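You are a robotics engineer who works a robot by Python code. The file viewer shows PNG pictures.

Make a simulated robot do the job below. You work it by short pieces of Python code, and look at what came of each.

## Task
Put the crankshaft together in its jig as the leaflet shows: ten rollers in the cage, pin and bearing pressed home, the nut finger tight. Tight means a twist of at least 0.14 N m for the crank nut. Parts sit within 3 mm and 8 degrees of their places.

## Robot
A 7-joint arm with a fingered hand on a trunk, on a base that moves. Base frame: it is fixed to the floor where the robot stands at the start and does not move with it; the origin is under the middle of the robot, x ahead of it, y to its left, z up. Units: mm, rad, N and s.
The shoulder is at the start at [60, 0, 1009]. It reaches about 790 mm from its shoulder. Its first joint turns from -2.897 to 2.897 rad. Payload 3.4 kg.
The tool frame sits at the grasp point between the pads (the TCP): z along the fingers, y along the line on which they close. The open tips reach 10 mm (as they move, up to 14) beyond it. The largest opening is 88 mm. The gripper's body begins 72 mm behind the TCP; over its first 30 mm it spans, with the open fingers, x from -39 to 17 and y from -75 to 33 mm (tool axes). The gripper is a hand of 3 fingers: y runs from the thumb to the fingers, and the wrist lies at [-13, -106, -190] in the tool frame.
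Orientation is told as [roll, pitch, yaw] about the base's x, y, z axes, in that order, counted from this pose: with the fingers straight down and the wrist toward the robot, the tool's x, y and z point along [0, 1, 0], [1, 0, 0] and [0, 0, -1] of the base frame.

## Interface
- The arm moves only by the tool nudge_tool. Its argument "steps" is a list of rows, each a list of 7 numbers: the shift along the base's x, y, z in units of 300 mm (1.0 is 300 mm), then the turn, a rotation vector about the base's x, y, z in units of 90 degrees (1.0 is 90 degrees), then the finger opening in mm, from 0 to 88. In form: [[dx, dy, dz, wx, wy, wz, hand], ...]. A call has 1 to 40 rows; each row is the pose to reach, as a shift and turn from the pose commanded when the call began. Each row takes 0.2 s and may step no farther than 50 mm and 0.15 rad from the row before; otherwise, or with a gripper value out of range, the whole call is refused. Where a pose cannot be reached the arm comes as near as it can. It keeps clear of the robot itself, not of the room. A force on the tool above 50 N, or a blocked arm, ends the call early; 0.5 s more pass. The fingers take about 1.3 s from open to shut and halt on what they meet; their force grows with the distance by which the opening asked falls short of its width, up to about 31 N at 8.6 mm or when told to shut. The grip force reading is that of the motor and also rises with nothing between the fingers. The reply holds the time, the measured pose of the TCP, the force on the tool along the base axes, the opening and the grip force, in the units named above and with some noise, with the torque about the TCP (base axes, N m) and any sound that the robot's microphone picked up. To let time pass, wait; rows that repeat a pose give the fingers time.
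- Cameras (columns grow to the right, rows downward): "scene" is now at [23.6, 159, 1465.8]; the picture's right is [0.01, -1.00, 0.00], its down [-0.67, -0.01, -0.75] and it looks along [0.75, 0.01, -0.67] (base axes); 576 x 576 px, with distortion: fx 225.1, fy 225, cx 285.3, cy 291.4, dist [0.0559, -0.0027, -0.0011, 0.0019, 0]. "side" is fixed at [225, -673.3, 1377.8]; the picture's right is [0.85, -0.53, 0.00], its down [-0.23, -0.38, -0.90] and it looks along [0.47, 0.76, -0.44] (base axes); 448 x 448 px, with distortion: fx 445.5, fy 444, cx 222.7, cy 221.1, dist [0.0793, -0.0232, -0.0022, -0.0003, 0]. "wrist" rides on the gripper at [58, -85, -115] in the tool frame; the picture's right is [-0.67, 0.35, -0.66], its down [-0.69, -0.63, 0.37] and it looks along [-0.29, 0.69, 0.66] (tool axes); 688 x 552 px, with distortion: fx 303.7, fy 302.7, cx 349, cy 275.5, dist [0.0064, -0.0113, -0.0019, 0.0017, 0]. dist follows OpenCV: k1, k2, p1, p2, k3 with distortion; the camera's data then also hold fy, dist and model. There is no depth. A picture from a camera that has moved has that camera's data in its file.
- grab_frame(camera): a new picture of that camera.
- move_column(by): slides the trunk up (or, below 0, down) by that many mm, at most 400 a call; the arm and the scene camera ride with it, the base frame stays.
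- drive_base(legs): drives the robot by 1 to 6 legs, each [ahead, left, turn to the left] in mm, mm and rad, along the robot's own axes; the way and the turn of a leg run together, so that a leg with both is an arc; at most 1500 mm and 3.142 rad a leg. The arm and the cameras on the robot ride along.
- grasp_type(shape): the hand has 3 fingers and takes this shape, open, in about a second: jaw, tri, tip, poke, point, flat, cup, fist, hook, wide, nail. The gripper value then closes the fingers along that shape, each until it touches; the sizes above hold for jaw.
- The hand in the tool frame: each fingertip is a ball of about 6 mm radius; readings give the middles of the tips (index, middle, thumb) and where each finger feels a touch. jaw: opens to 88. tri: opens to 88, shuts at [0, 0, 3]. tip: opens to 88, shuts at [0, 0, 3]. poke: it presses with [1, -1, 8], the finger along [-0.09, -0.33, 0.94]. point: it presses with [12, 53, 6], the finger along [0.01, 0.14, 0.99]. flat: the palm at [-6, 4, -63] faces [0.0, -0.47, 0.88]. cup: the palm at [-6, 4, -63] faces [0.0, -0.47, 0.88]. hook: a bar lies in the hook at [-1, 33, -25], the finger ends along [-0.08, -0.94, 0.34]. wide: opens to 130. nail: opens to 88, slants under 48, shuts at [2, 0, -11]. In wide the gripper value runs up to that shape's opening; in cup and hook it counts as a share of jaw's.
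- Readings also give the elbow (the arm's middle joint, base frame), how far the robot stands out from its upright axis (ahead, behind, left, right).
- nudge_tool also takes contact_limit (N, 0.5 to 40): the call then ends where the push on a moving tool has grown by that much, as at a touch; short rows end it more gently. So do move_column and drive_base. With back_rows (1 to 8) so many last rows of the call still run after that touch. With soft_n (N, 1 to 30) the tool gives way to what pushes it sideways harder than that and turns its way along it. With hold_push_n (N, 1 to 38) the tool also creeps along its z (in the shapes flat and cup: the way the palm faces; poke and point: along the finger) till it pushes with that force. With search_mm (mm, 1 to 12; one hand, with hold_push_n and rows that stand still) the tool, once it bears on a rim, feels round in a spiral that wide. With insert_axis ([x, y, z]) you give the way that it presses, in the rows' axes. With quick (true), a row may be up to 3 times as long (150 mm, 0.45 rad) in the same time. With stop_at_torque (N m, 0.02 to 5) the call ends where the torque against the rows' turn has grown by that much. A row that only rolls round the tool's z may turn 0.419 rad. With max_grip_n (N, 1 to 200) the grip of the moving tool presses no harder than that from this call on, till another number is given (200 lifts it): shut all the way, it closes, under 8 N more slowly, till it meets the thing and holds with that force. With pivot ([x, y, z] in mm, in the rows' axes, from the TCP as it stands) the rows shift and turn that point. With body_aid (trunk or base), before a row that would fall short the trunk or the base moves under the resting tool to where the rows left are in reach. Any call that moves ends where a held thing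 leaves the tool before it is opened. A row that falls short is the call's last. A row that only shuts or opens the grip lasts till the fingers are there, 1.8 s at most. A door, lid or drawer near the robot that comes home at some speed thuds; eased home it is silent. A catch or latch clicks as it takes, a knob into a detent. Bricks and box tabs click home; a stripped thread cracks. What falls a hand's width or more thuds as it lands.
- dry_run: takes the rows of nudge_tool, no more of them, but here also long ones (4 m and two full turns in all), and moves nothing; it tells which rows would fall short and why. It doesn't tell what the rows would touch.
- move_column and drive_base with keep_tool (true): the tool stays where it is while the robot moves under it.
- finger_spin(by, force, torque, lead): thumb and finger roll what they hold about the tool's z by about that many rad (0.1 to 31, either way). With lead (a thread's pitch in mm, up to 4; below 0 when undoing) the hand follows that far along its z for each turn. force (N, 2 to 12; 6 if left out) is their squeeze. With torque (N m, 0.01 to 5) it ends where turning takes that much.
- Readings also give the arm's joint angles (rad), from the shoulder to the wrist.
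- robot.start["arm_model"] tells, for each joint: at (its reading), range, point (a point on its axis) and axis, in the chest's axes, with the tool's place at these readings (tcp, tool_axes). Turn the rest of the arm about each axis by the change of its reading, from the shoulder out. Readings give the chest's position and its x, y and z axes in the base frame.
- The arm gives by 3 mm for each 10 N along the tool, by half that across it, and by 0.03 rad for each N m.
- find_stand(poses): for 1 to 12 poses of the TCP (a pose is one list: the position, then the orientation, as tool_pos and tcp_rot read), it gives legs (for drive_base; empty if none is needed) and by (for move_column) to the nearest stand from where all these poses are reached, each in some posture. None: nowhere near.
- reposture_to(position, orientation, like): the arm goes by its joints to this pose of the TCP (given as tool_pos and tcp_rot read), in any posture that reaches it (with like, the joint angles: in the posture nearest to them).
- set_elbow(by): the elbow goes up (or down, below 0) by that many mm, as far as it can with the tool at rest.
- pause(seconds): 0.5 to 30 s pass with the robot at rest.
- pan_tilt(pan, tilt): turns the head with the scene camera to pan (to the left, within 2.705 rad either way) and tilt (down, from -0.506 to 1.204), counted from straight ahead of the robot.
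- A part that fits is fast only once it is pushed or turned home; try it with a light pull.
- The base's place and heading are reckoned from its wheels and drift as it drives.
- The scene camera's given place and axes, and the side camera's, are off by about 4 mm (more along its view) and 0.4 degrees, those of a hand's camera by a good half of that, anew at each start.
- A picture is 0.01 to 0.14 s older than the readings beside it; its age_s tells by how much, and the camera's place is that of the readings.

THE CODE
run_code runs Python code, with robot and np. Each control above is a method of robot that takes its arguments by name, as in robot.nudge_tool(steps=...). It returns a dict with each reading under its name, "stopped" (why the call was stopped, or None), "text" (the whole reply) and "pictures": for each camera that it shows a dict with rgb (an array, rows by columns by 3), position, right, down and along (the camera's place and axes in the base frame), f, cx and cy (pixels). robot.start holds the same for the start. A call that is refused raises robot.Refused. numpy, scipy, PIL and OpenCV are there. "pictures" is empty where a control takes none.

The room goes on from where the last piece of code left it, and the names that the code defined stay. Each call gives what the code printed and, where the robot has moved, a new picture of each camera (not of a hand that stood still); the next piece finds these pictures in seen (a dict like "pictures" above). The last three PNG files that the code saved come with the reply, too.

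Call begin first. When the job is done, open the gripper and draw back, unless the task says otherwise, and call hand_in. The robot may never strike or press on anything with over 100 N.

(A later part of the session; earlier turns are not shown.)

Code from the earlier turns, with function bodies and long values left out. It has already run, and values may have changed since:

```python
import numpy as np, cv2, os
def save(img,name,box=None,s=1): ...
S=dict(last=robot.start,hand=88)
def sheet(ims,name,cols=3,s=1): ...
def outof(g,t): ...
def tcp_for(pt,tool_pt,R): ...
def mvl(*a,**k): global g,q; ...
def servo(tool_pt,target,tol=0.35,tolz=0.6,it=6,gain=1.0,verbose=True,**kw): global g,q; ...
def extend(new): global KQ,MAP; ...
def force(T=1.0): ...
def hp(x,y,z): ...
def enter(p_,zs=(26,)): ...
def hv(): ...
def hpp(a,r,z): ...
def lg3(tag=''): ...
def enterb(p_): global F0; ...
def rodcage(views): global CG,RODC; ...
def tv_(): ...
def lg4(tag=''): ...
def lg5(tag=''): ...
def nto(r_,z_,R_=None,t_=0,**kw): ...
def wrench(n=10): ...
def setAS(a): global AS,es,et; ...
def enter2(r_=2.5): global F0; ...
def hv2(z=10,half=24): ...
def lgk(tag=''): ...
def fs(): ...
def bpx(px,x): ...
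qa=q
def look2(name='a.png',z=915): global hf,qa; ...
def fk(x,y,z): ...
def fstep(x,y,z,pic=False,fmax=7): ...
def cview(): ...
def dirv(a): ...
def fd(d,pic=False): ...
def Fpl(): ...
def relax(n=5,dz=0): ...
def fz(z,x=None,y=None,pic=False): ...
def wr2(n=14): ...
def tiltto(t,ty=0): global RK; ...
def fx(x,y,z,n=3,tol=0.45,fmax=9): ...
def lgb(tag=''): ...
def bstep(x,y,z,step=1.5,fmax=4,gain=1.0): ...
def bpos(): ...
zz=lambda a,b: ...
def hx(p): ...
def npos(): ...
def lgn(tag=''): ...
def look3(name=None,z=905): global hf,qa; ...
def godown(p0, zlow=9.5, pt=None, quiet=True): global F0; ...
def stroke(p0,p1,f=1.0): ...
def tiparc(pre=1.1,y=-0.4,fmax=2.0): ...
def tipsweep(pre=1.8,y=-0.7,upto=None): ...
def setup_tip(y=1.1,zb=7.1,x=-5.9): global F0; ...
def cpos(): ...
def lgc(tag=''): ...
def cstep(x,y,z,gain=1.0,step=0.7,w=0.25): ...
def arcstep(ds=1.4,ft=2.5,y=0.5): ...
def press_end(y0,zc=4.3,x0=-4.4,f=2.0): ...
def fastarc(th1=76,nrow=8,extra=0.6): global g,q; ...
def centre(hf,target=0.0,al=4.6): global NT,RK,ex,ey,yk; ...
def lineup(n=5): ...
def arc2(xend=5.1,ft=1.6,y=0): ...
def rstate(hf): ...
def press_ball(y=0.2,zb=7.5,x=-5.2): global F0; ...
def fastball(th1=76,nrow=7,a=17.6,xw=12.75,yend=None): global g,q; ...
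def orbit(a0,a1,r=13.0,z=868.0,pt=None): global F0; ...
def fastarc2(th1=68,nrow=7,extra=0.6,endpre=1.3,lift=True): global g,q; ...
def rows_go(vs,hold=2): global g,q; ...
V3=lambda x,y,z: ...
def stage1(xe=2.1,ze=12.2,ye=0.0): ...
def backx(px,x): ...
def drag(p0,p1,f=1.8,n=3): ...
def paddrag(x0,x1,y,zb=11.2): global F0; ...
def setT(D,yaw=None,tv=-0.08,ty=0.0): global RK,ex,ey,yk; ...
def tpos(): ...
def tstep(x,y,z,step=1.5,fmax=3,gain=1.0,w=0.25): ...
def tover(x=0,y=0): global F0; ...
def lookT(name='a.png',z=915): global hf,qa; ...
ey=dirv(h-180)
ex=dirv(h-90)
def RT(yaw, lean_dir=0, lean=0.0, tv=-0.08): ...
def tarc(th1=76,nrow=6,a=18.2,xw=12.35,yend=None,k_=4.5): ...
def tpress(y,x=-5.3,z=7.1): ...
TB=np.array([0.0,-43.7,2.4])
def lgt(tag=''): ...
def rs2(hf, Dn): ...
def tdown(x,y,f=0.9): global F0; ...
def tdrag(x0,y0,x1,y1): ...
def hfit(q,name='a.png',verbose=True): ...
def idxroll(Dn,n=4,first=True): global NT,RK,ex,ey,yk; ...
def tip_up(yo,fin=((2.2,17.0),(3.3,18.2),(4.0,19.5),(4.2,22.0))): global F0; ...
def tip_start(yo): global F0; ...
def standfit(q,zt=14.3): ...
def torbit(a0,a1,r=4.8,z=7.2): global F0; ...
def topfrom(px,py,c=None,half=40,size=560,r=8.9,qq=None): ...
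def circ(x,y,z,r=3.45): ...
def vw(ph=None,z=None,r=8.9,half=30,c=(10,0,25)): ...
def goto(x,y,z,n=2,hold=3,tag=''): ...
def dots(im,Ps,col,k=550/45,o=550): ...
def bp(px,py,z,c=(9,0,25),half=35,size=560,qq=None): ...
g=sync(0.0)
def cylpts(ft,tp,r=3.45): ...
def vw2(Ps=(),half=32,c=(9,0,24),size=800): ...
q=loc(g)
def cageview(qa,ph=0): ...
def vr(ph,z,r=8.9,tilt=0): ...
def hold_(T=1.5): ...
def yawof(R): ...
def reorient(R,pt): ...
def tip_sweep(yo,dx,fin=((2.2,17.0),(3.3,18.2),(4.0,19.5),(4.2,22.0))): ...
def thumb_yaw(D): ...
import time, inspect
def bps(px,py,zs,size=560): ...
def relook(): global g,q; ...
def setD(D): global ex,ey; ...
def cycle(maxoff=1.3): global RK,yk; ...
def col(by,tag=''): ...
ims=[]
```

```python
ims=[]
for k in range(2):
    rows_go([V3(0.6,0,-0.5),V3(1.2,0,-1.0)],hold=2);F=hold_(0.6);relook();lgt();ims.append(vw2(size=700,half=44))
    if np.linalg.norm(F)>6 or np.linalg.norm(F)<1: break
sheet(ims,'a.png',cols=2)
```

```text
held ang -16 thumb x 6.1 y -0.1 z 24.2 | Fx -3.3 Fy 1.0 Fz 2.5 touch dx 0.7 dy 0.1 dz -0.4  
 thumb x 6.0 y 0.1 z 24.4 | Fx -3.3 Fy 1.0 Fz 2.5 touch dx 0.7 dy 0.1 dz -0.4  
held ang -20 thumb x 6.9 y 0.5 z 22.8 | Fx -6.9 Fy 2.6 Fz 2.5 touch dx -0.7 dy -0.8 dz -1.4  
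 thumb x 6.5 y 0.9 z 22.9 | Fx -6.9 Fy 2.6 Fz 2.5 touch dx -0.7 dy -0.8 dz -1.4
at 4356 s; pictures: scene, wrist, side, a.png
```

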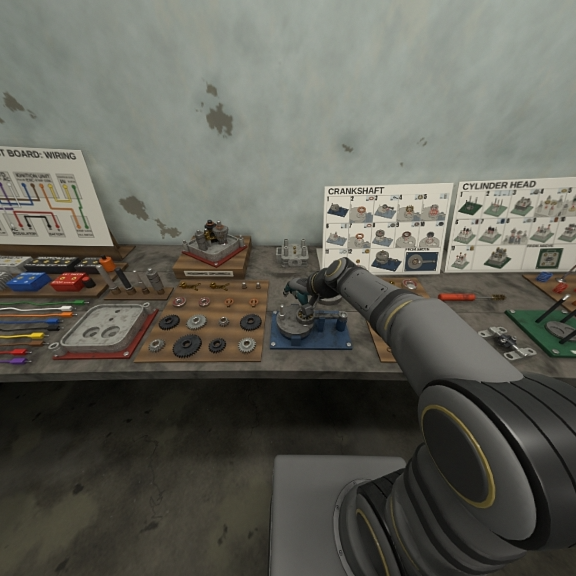

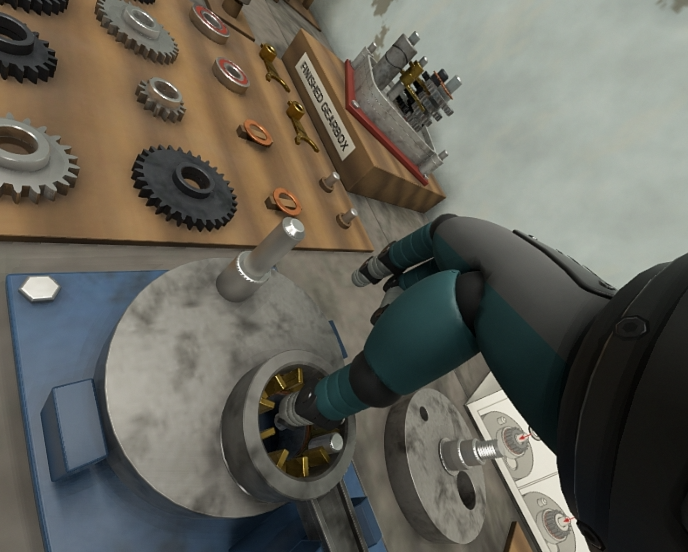

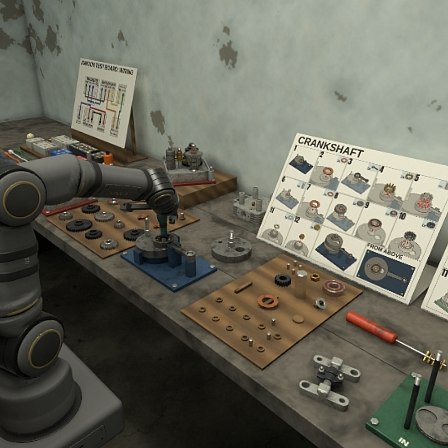

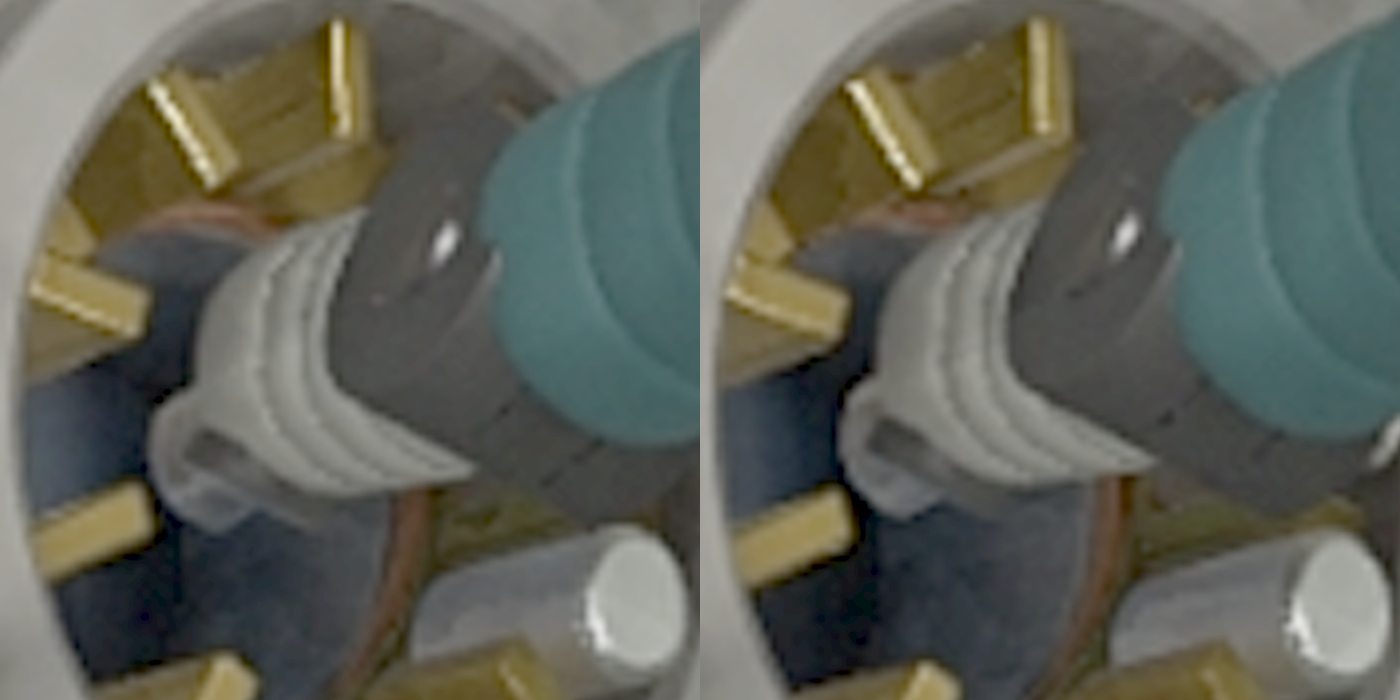

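```python
setD(10)
b=tpos();print(b)
P=[(4.8,0.4,22.6),(3.3,0.3,21.5),(2.3,0.3,19.5),(1.6,0.3,17.5)]
rows_go([V3(*(np.array(p)-b)) for p in P],hold=2);lgt('a');ims=[vw2(size=560,half=44)]
b=tpos();P=[(1.0,0.3,15.5),(0.7,0.3,13.5),(0.4,0.3,11.5),(0.2,0.3,9.5)]
rows_go([V3(*(np.array(p)-b)) for p in P],hold=2);lgt('b');ims.append(vw2(size=560,half=44))
b=tpos();rows_go([V3(*(np.array(p)-b)) for p in [(-1,0.2,9),(-2.5,0,9),(-3,0,12),(-3,0,20)]],hold=1);lgt('c');mvl(d=(0,0,25),step=6)
lookT(None);c=standfit(qa);cageview(qa,-4)
```

```text
[ 6.42  1.49 22.93]
a thumb x 3.3 y -0.0 z 16.8 | Fx -2.4 Fy 1.6 Fz 0.6 touch dx 1.1 dy -4.0 dz -3.1  
b thumb x 0.3 y -0.3 z 9.6 | Fx 0.5 Fy -0.1 Fz -0.3   
c thumb x -3.3 y 1.0 z 19.5 | Fx -0.3 Fy 0.2 Fz -1.1   
c [ 8.6 -7.7] head 234 along 1.1 off 11.5 len 5.2 wid 4.6 dn 1.5
standing at [ 6.2 -6.2] ang -45 r 8.8 area 19.9
at 4365 s; pictures: scene, wrist, side, a.png
```

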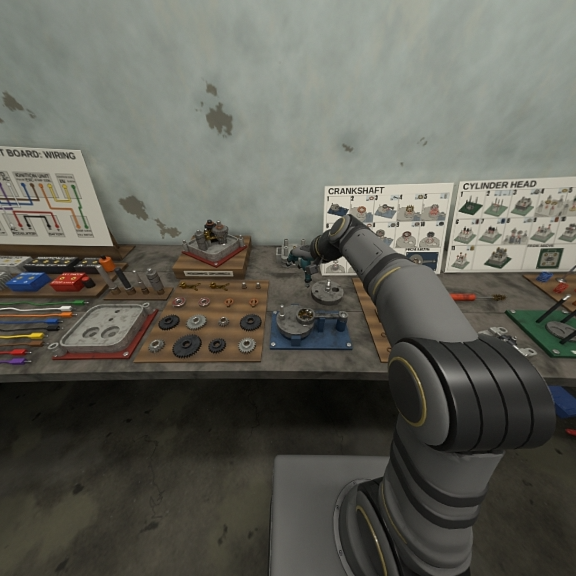

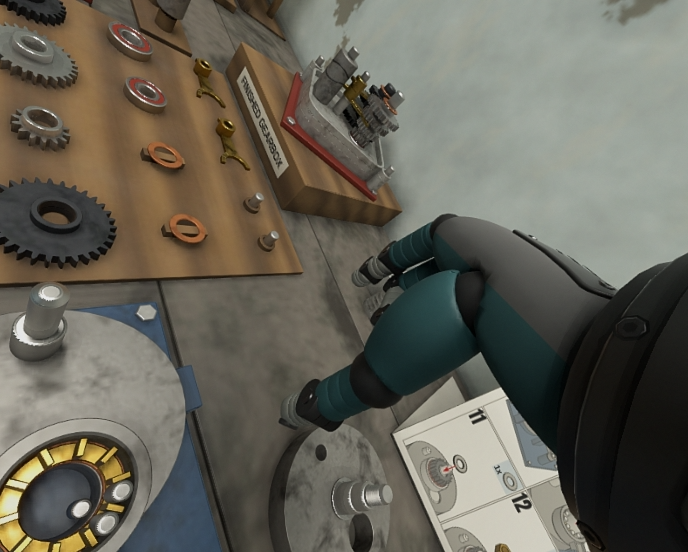

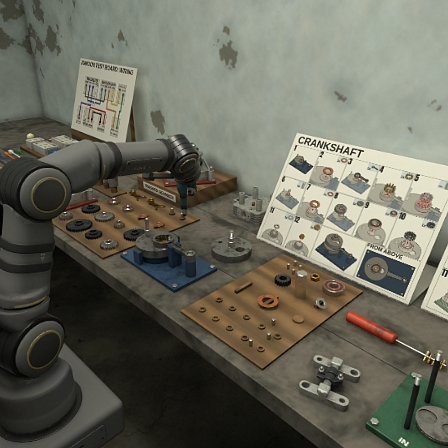

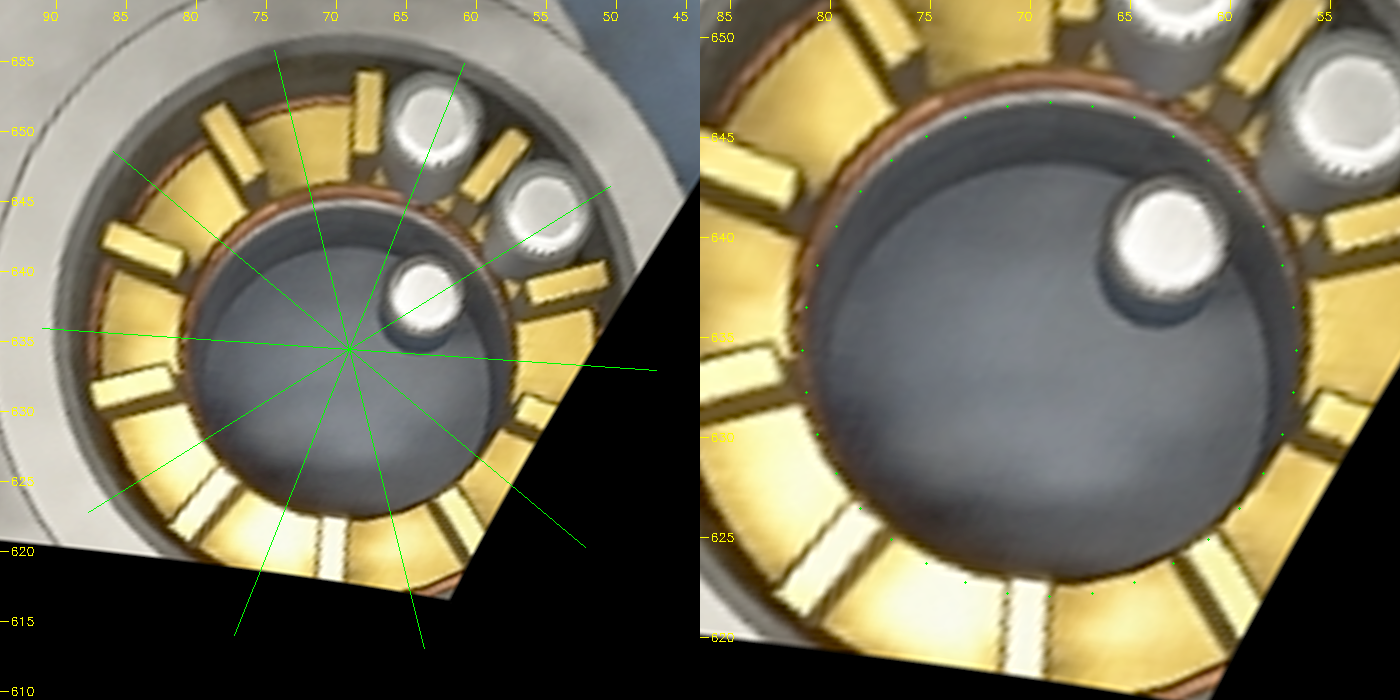

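```python
setD(-43);RK=RT(-68,-43+180,0.03);yk=np.radians(-68)
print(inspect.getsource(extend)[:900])
mvl(d=(0,0,35))
for y_ in (5,-30,-55):
    Rm=RT(y_,0,0);mvl(tcp_for(hp(0,0,120),TB,Rm),Rm);print(y_,q.get('n'),round(q['sig'],2),S['last']['joint angles'])
mvl(tcp_for(hp(0,0,110),TB,RK),RK);print(q.get('n'),round(q['sig'],2),S['last']['joint angles'],list(q.keys()))
```

```text
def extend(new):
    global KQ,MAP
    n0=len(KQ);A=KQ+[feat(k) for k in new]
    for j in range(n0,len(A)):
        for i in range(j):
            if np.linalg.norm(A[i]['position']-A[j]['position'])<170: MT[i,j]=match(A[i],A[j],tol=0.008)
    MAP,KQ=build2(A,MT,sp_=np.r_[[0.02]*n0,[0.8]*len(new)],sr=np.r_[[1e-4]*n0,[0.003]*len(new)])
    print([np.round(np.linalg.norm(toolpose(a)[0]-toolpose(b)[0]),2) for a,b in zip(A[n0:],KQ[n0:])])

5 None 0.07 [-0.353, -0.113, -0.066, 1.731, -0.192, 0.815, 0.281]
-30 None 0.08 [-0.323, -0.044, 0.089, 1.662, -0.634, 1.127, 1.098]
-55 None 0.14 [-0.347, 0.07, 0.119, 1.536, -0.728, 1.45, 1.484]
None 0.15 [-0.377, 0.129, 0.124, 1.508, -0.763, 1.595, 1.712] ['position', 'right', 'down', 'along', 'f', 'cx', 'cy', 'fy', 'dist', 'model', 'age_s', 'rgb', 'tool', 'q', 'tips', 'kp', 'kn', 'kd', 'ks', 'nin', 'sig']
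at 4371 s; pictures: scene, wrist, side
```

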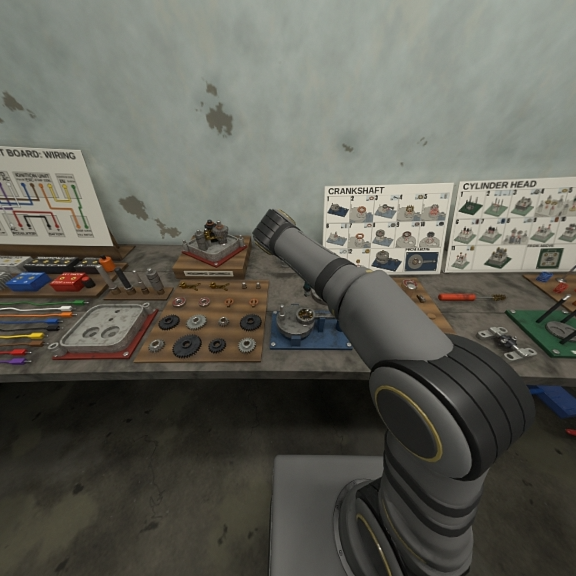

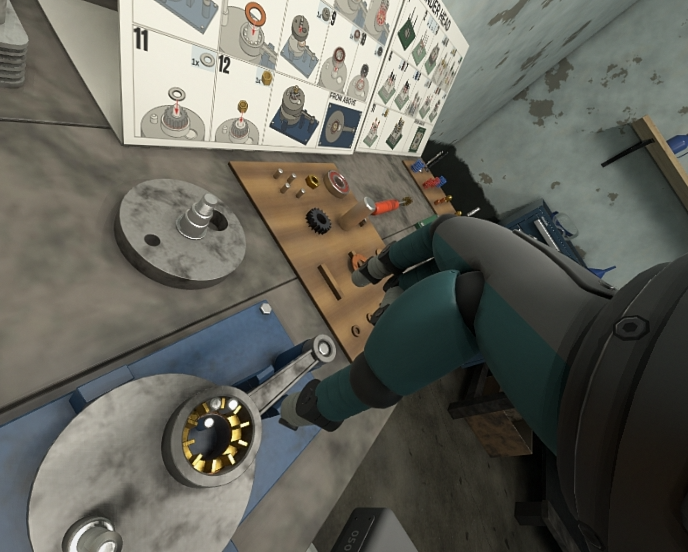

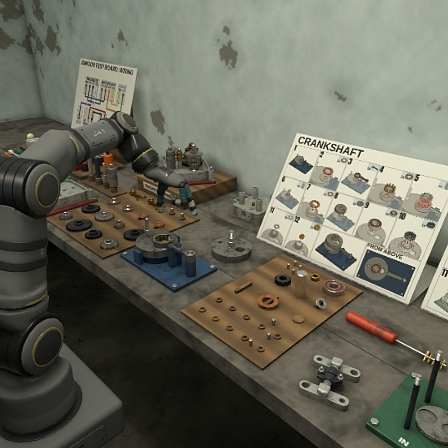

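```python
shots=[g]
lookT(None);shots.append(g);print(q['nin']);c=standfit(qa)
mvl(d=fk(-1,0,85)-outof(q,TB));shots.append(g);print(q['nin'])
mvl(d=fk(-1,0,62)-outof(q,TB));shots.append(g);print(q['nin'])
mvl(d=fk(-1,0,46)-outof(q,TB),step=8);shots.append(g);print(q['nin'],q['sig'])
extend(shots);relook();print(q['nin'],q['sig'],tpos())
servo(TB,fk(-1.5,0,45),tol=0.6,tolz=2,it=3,verbose=False);F0=force(1.5)
mvl(d=fk(-1.5,0,27)-outof(q,TB),step=3,contact_limit=4);lgt();print(q['nin'],q['sig'])
save(vr(-2,14.2),'a.png')
```

```text
c [ 5.3 -6.9] head 276 along 7.4 off 4.5 len 5.5 wid 5.2 dn -0.9
174
standing at [ 6.2 -6. ] ang -44 r 8.6 area 20.5
235
216
196 0.13590219871662074
pts 3710 obs 20056 of 25517 med px 0.19
[np.float64(0.73), np.float64(1.29), np.float64(1.67), np.float64(1.64), np.float64(1.17)]
394 0.0626623516726125 [-1.    0.37 46.05]
 thumb x -1.1 y -0.7 z 28.1 | Fx -0.4 Fy -0.4 Fz -0.2   
334 0.06525812307976366
at 4380 s; pictures: scene, wrist, side, a.png
```

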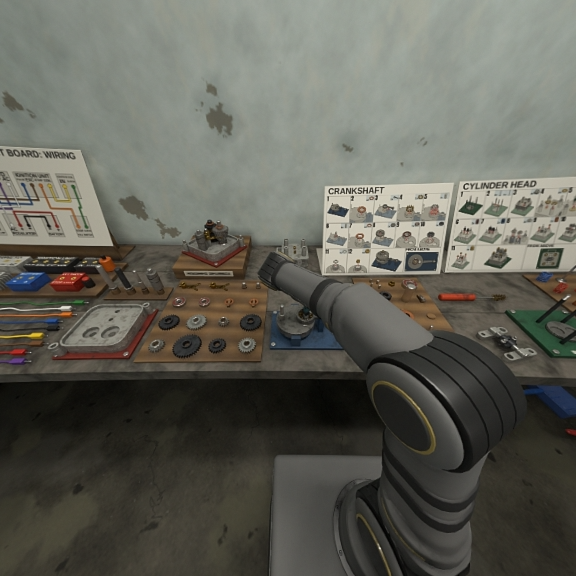

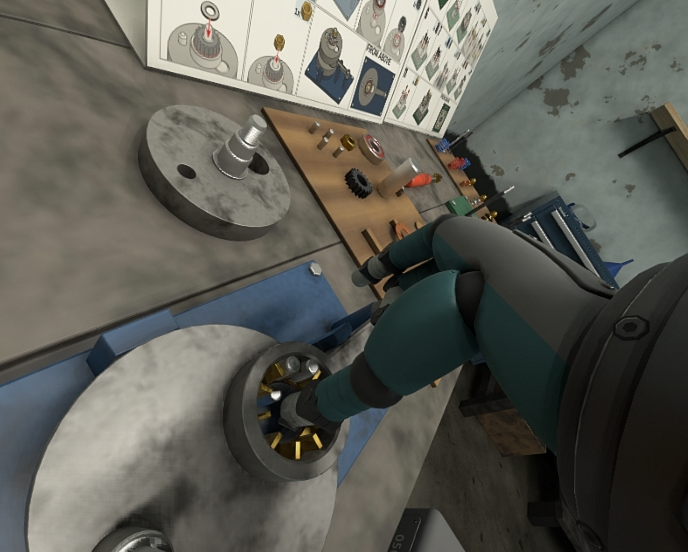

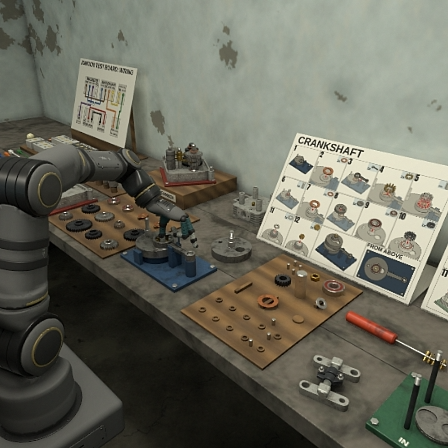

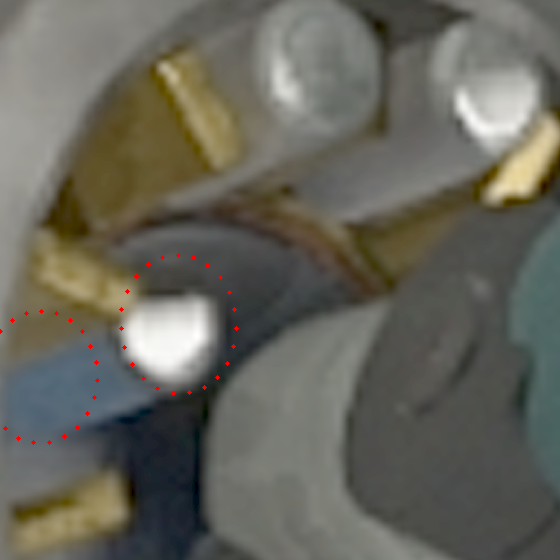

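```python
servo(TB,fk(-1.9,-0.2,22),tol=0.5,tolz=1.0,it=3,verbose=False);lgt()
for z in (14,10,6.6):
    col(z-tpos()[2])
    if np.linalg.norm(fs()-F0)>2.5: break
F0=force(2)
goto(0.3,-0.2,6.2,tag='press');F=hold_(1.2);relook();lgt()
save(vr(0,14.2),'a.png')
```

```text
thumb x -1.8 y -0.5 z 21.8 | Fx -0.0 Fy 0.3 Fz 0.1   
 thumb x -2.0 y 0.0 z 13.5 | Fx -0.1 Fy -0.3 Fz 0.5   
 thumb x -1.8 y -0.6 z 10.2 | Fx -1.1 Fy 0.2 Fz -0.7   
 thumb x -2.7 y -0.4 z 7.4 | Fx -0.4 Fy 0.1 Fz 2.0  [None, [-6.9, 11.6, -20.0]] 
press thumb x -1.0 y -0.6 z 7.2 | Fx -2.6 Fy -1.7 Fz 2.4 touch dx 6.0 dy 0.6 dz 1.5 [None, [-6.7, 9.5, -20.2]] 
held ang 44 thumb x -1.0 y -0.6 z 7.2 | Fx -2.2 Fy -2.1 Fz 3.3 touch dx 6.5 dy 0.4 dz 1.1 [None, [-7.0, 8.5, -19.5]] 
 thumb x -0.9 y -0.2 z 7.6 | Fx -2.2 Fy -2.1 Fz 3.3 touch dx 6.5 dy 0.4 dz 1.1 [None, [-7.0, 8.5, -19.5]]
at 4387 s; pictures: scene, wrist, side, a.png
```

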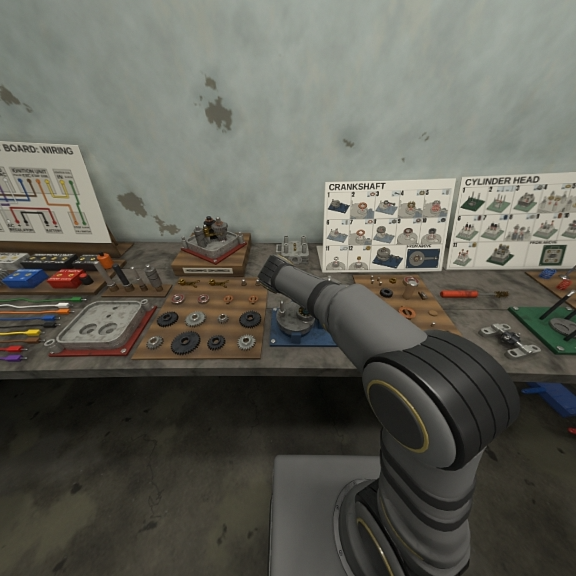

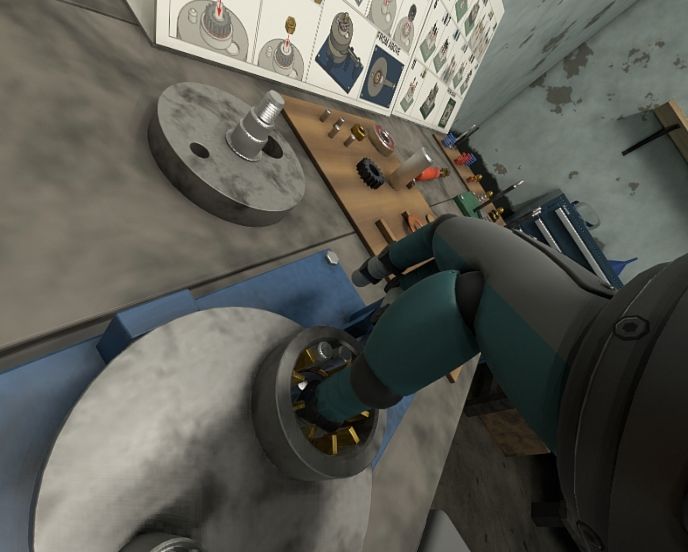

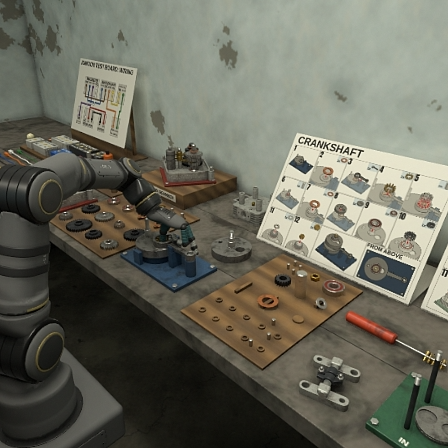

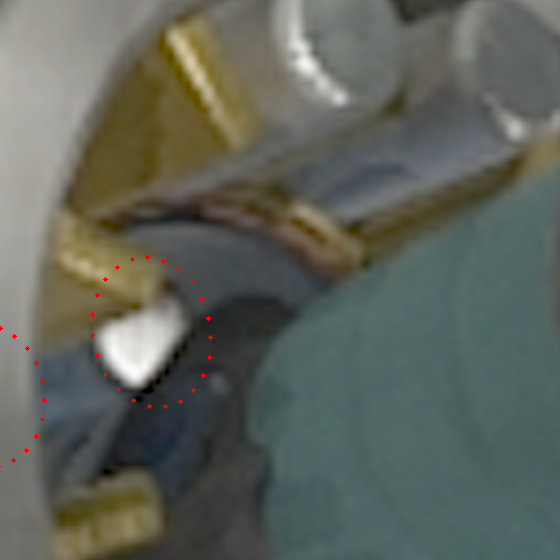

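```python
goto(-2.5,-0.3,11,tag='back');col(12)
RK=RT(-54,-43+180,0.05);yk=np.radians(-54)
mvl(d=(0,0,22),step=5)
mvl(tcp_for(fk(-1.5,0,48),TB,RK),RK);servo(TB,fk(-1.5,0,45),tol=0.6,tolz=2,it=3,verbose=False);F0=force(1.5)
mvl(d=fk(-1.5,0,25)-outof(q,TB),step=3,contact_limit=4)
servo(TB,fk(-1.9,-0.2,22),tol=0.5,tolz=1.0,it=3,verbose=False);lgt();print(q['nin'],q['sig'])
for z in (14,10,6.6):
    col(z-tpos()[2])
    if np.linalg.norm(fs()-F0)>2.5: break
if not any(S['last']['touch'][:2] if S['last'].get('touch') else []):
    F0=force(2)
    goto(0.3,-0.2,6.2,tag='press');F=hold_(1.2);relook();lgt()
save(vr(0,14.2),'a.png')
```

```text
back thumb x -0.5 y 0.0 z 8.6 | Fx -0.1 Fy -0.1 Fz -2.1 touch dx 5.0 dy 0.9 dz 1.4  
 thumb x 0.0 y -0.3 z 20.1 | Fx 1.0 Fy 1.4 Fz -2.2   
 thumb x -1.7 y -0.7 z 21.9 | Fx 0.1 Fy 0.0 Fz -0.0   
342 0.07150450340137679
 thumb x -1.9 y -0.3 z 13.8 | Fx 0.1 Fy 1.1 Fz 0.2   
 thumb x -1.4 y -0.3 z 10.6 | Fx -0.4 Fy -0.0 Fz 0.5 touch dx 2.9 dy 1.0 dz -2.5  
 thumb x -1.4 y -0.7 z 7.1 | Fx 0.2 Fy 0.5 Fz 2.0 touch dx 5.6 dy -0.2 dz -0.8 [None, [-9.9, 0.3, -20.2]]
at 4401 s; pictures: scene, wrist, side, a.png
```

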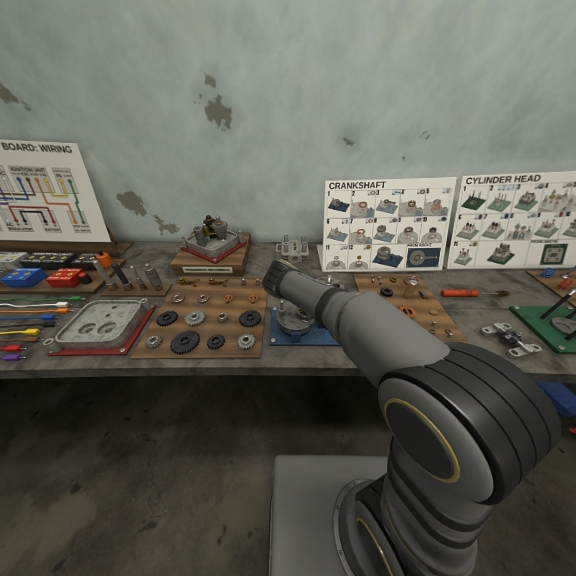

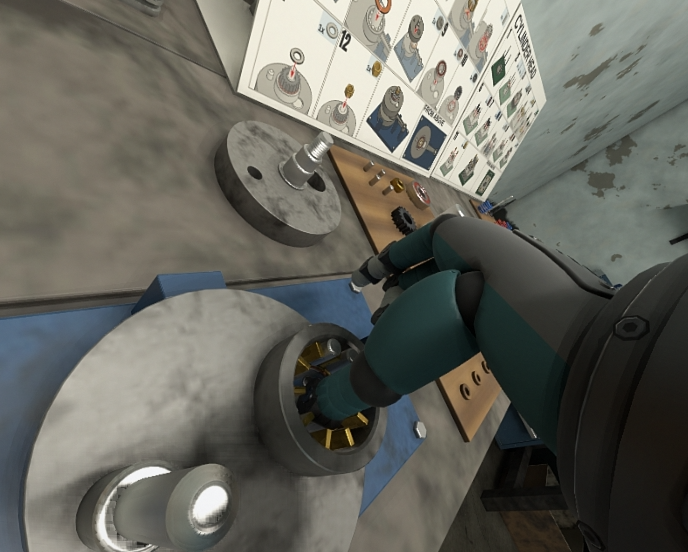

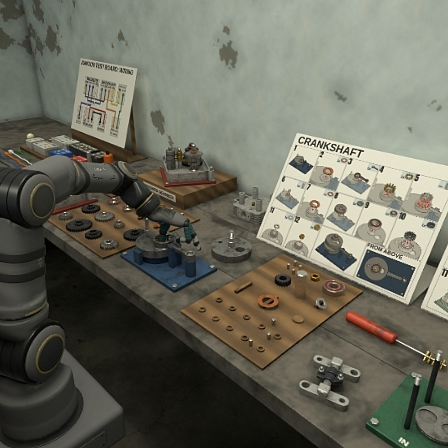

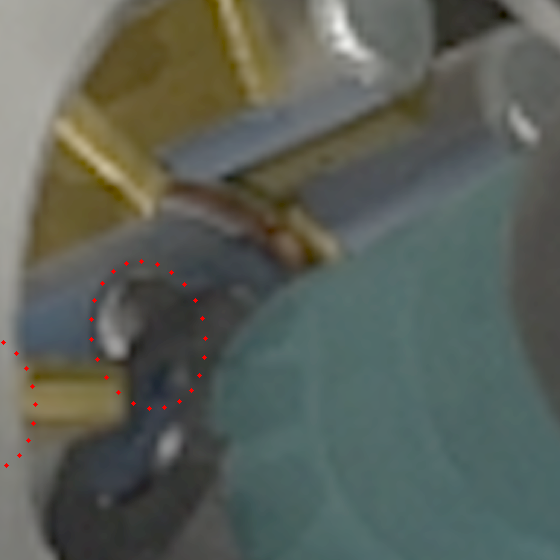

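```python
goto(-3.8,-0.3,8.5,tag='back');goto(-3.5,-0.3,12,tag='back');col(10)
RK=RT(-52,-43+180,0.115);yk=np.radians(-52)
mvl(tcp_for(fk(-2.5,0,25),TB,RK),RK,step=3,astep=0.03)
servo(TB,fk(-2.3,-0.2,22),tol=0.5,tolz=1.0,it=3,verbose=False);F0=force(1.5);lgt();print(q['nin'],q['sig'])
for z in (14,9.5,6.6):
    col(z-tpos()[2])
    if np.linalg.norm(fs()-F0)>2.5: break
if not any(S['last']['touch'][:2] if S['last'].get('touch') else []):
    goto(0.3,-0.2,6.2,tag='press');F=hold_(1.2);relook();lgt()
save(vr(0,14.2),'a.png')
```

```text
back thumb x -4.3 y -0.3 z 8.0 | Fx -0.4 Fy -0.1 Fz 0.4   
back thumb x -3.4 y 0.6 z 11.6 | Fx -0.1 Fy -0.0 Fz -0.3   
 thumb x -2.9 y 0.4 z 21.9 | Fx -0.1 Fy -0.8 Fz 0.5   
 thumb x -2.7 y -0.1 z 22.5 | Fx 0.0 Fy 0.0 Fz 0.0   
314 0.085033423164496
 thumb x -2.1 y -0.4 z 14.6 | Fx 1.0 Fy 0.7 Fz 0.2   
 thumb x -2.2 y -0.1 z 8.6 | Fx 0.6 Fy 0.0 Fz -0.6   
 thumb x -2.1 y -0.6 z 7.6 | Fx -0.1 Fy 0.1 Fz -2.0   
press thumb x -0.4 y 0.3 z 6.2 | Fx -0.5 Fy -0.1 Fz -0.1 touch dx 4.0 dy -1.0 dz 2.2  
held ang 2 thumb x -0.4 y 0.3 z 6.2 | Fx -1.1 Fy -0.0 Fz -0.2 touch dx 5.8 dy -0.7 dz 0.8  
 thumb x -0.5 y 0.4 z 5.9 | Fx -1.1 Fy -0.0 Fz -0.2 touch dx 5.8 dy -0.7 dz 0.8
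at 4413 s; pictures: scene, wrist, side, a.png
```

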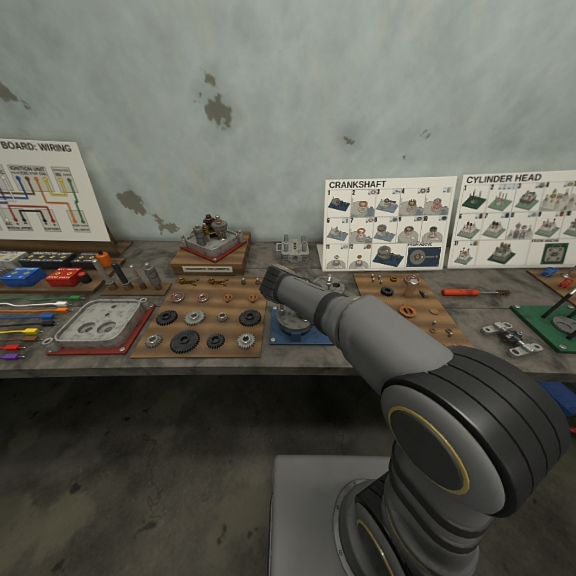

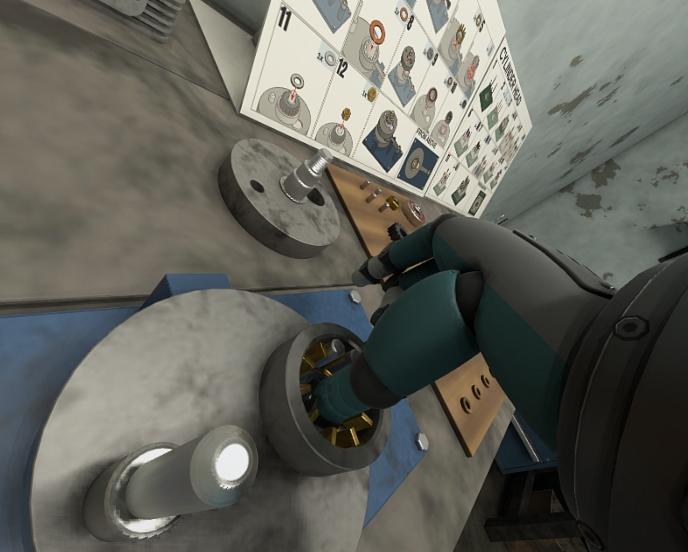

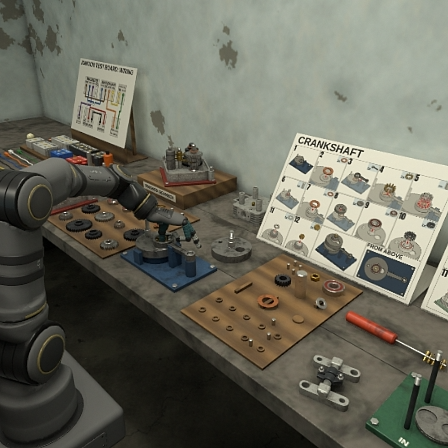

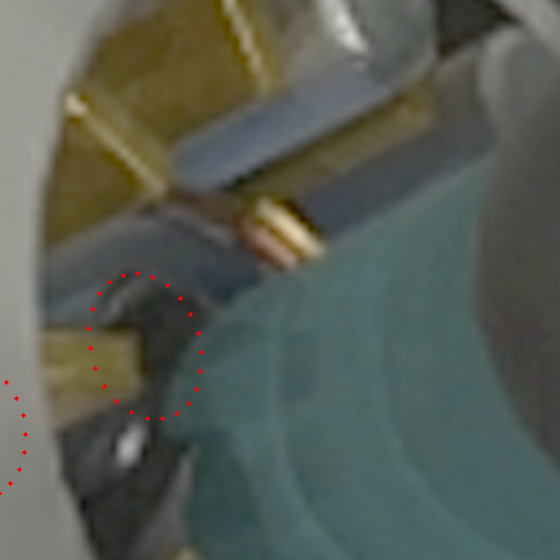

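```python
for k in range(4):
    b=tpos();f=-(F@ex)
    if 2.1<f<3.6 and abs(b[1]+0.25)<0.3: break
    rows_go([V3(np.clip((2.7-f)*0.45,-0.5,0.8),(-0.25-b[1])*0.7,0)],hold=3);F=hold_(1.0);relook();lgt()
save(vr(0,14.2),'a.png')
```

```text
held ang -12 thumb x 0.3 y -0.1 z 5.9 | Fx -2.3 Fy 0.5 Fz 0.1 touch dx 4.1 dy 0.1 dz -0.6  
 thumb x 0.2 y -0.1 z 5.8 | Fx -2.3 Fy 0.5 Fz 0.1 touch dx 4.1 dy 0.1 dz -0.6
at 4415 s; pictures: scene, wrist, side, a.png
```

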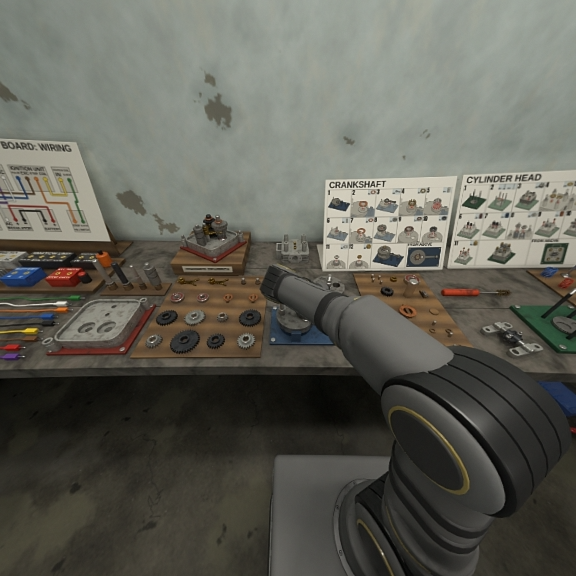

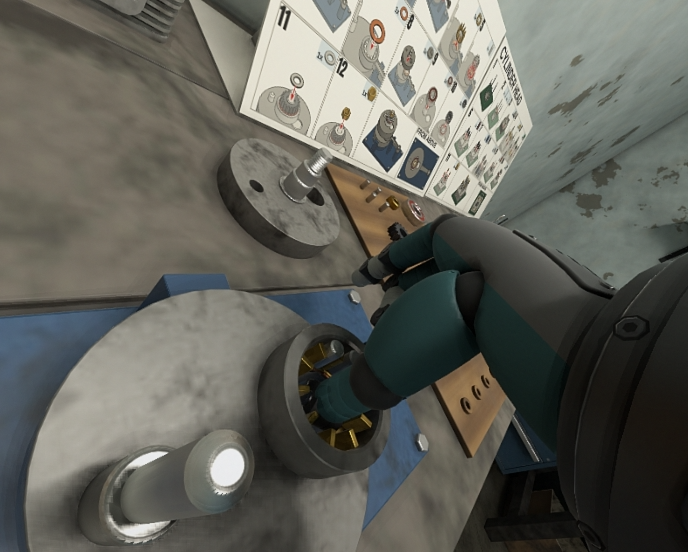

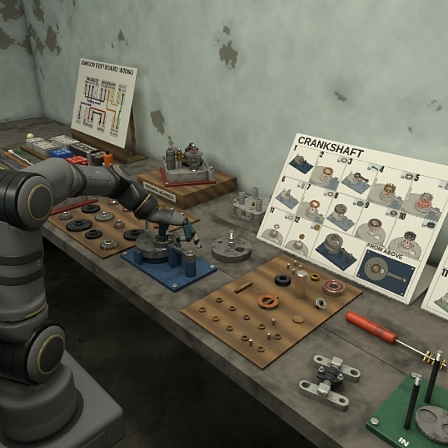

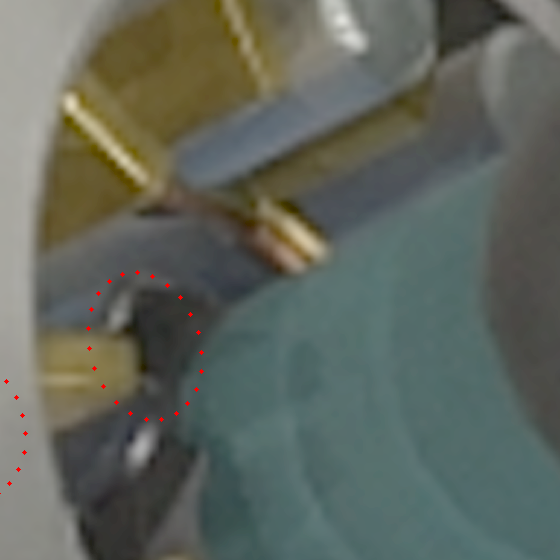

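```python
rows_go([V3(0.1,-0.45,0)],hold=3);lgt()
ims=[]
for by in (5,5.3):
    col(by,'up');F=hold_(0.8);ims.append(vr(0,tpos()[2]+8.4))
    if -F@ex<1.2 or abs(F@ey)>0.4*abs(F@ex)+0.3: break
sheet(ims,'a.png',cols=2)
```

```text
thumb x -0.0 y -1.1 z 5.9 | Fx -3.0 Fy 0.6 Fz 0.2 touch dx 3.2 dy 0.8 dz -0.8  
up thumb x -0.2 y -0.9 z 10.4 | Fx -2.7 Fy 0.3 Fz -1.2 touch dx 5.0 dy 0.2 dz 0.3  
held ang 0 thumb x -0.2 y -0.9 z 10.4 | Fx -2.9 Fy -0.0 Fz -1.0 touch dx 5.4 dy 0.2 dz 0.6  
up thumb x 0.4 y -1.0 z 15.5 | Fx -3.2 Fy 0.0 Fz -0.2 touch dx 5.0 dy 0.5 dz -0.0  
held ang 10 thumb x 0.4 y -1.0 z 15.5 | Fx -3.4 Fy -0.6 Fz -0.9 touch dx 4.5 dy 1.6 dz 0.0
at 4420 s; pictures: scene, wrist, side, a.png
```

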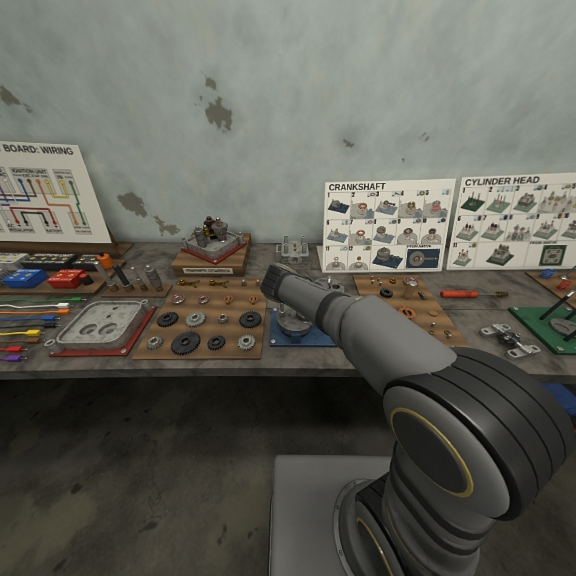

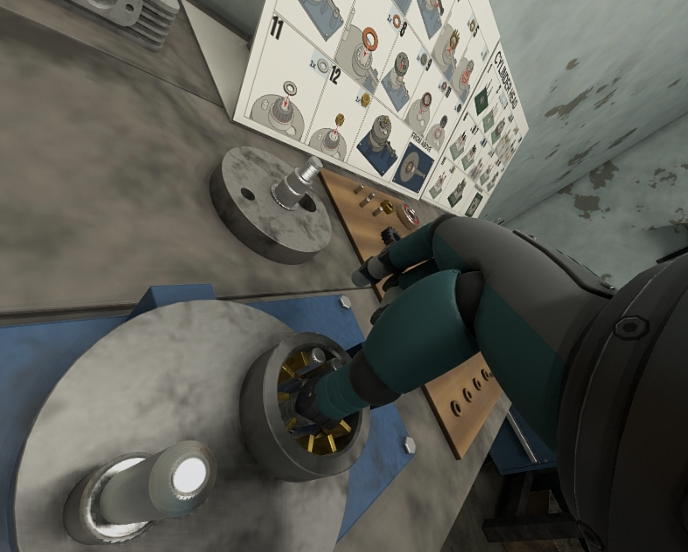

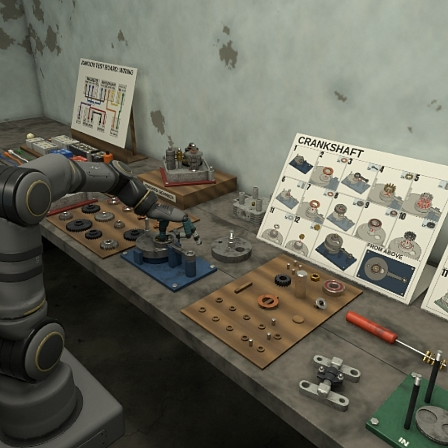

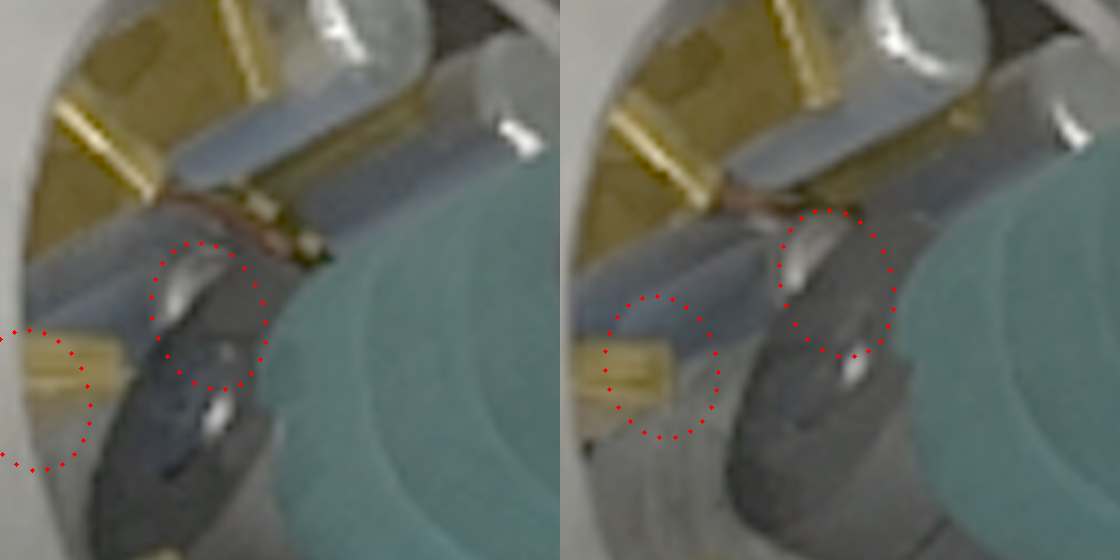

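```python
setD(-38)
ims=[]
def climb(dx,dz,y=0.0,tag='c'):
    global F
    b=tpos();dy=np.clip((y-b[1])*0.6,-0.5,0.5)
    rows_go([V3(dx*0.6,dy/2,dz*0.4),V3(dx,dy,dz)],hold=2);F=hold_(0.6);return -(F@ex)
f=3.4
for k in range(2):
    f=climb(0.55+np.clip((3.0-f)*0.35,-0.3,0.8),2.4,-0.3);ims.append(vw2(size=560,c=(9,0,27)))
    if f<1.2 or abs(F@ey)>0.45*f+0.3: break
sheet(ims,'a.png',cols=2)
```

```text
held ang -1 thumb x 0.3 y -0.5 z 18.0 | Fx -4.6 Fy 0.1 Fz -0.8 touch dx 4.3 dy 1.3 dz -0.9  
held ang -22 thumb x 0.7 y -0.4 z 20.9 | Fx -2.5 Fy 1.0 Fz 0.6 touch dx 4.2 dy 1.0 dz -0.5
at 4423 s; pictures: scene, wrist, side, a.png
```

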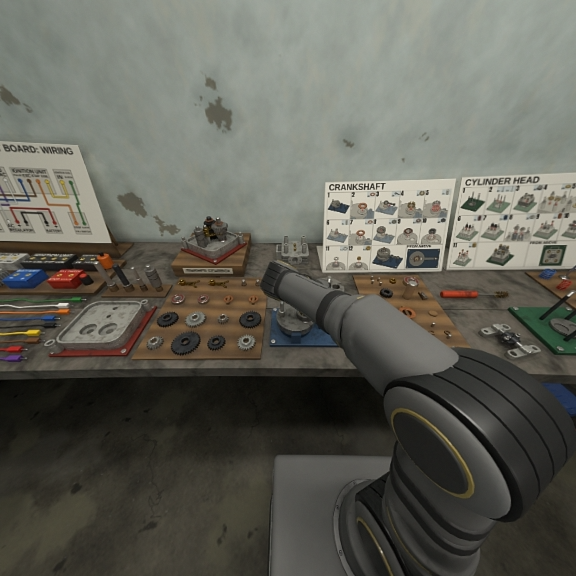

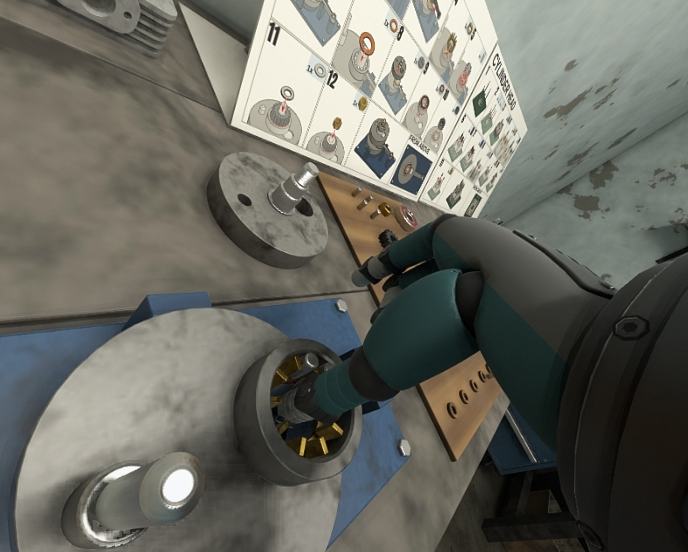

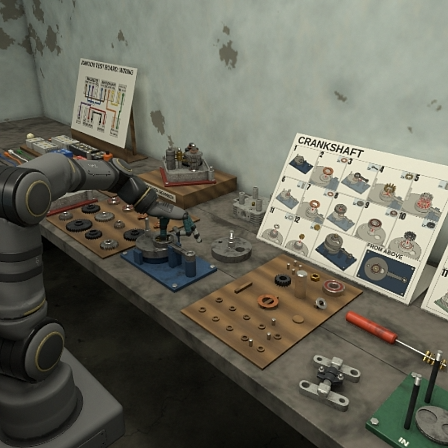

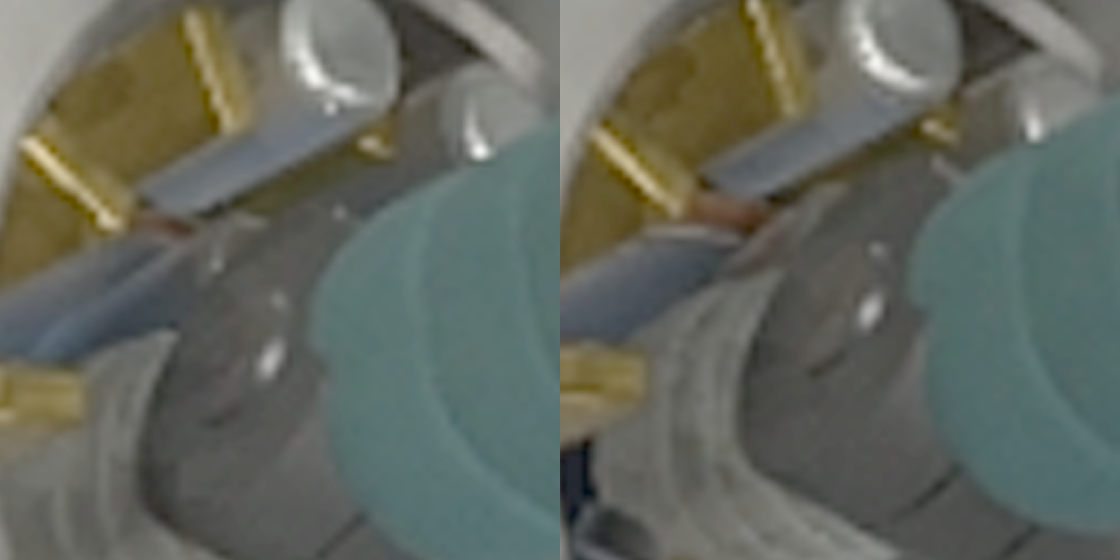

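```python
ims=[]
for k in range(2):
    f=climb(0.6+np.clip((3.3-f)*0.4,-0.4,0.9),2.0,-0.5);ims.append(vw2(size=560,c=(9,0,27)))
    if f<1.5 or abs(F@ey)>0.45*f+0.3: break
sheet(ims,'a.png',cols=2)
```

```text
held ang 147 thumb x 2.5 y -0.2 z 22.8 | Fx 0.3 Fy -0.2 Fz -0.2
at 4425 s; pictures: scene, wrist, side, a.png
```

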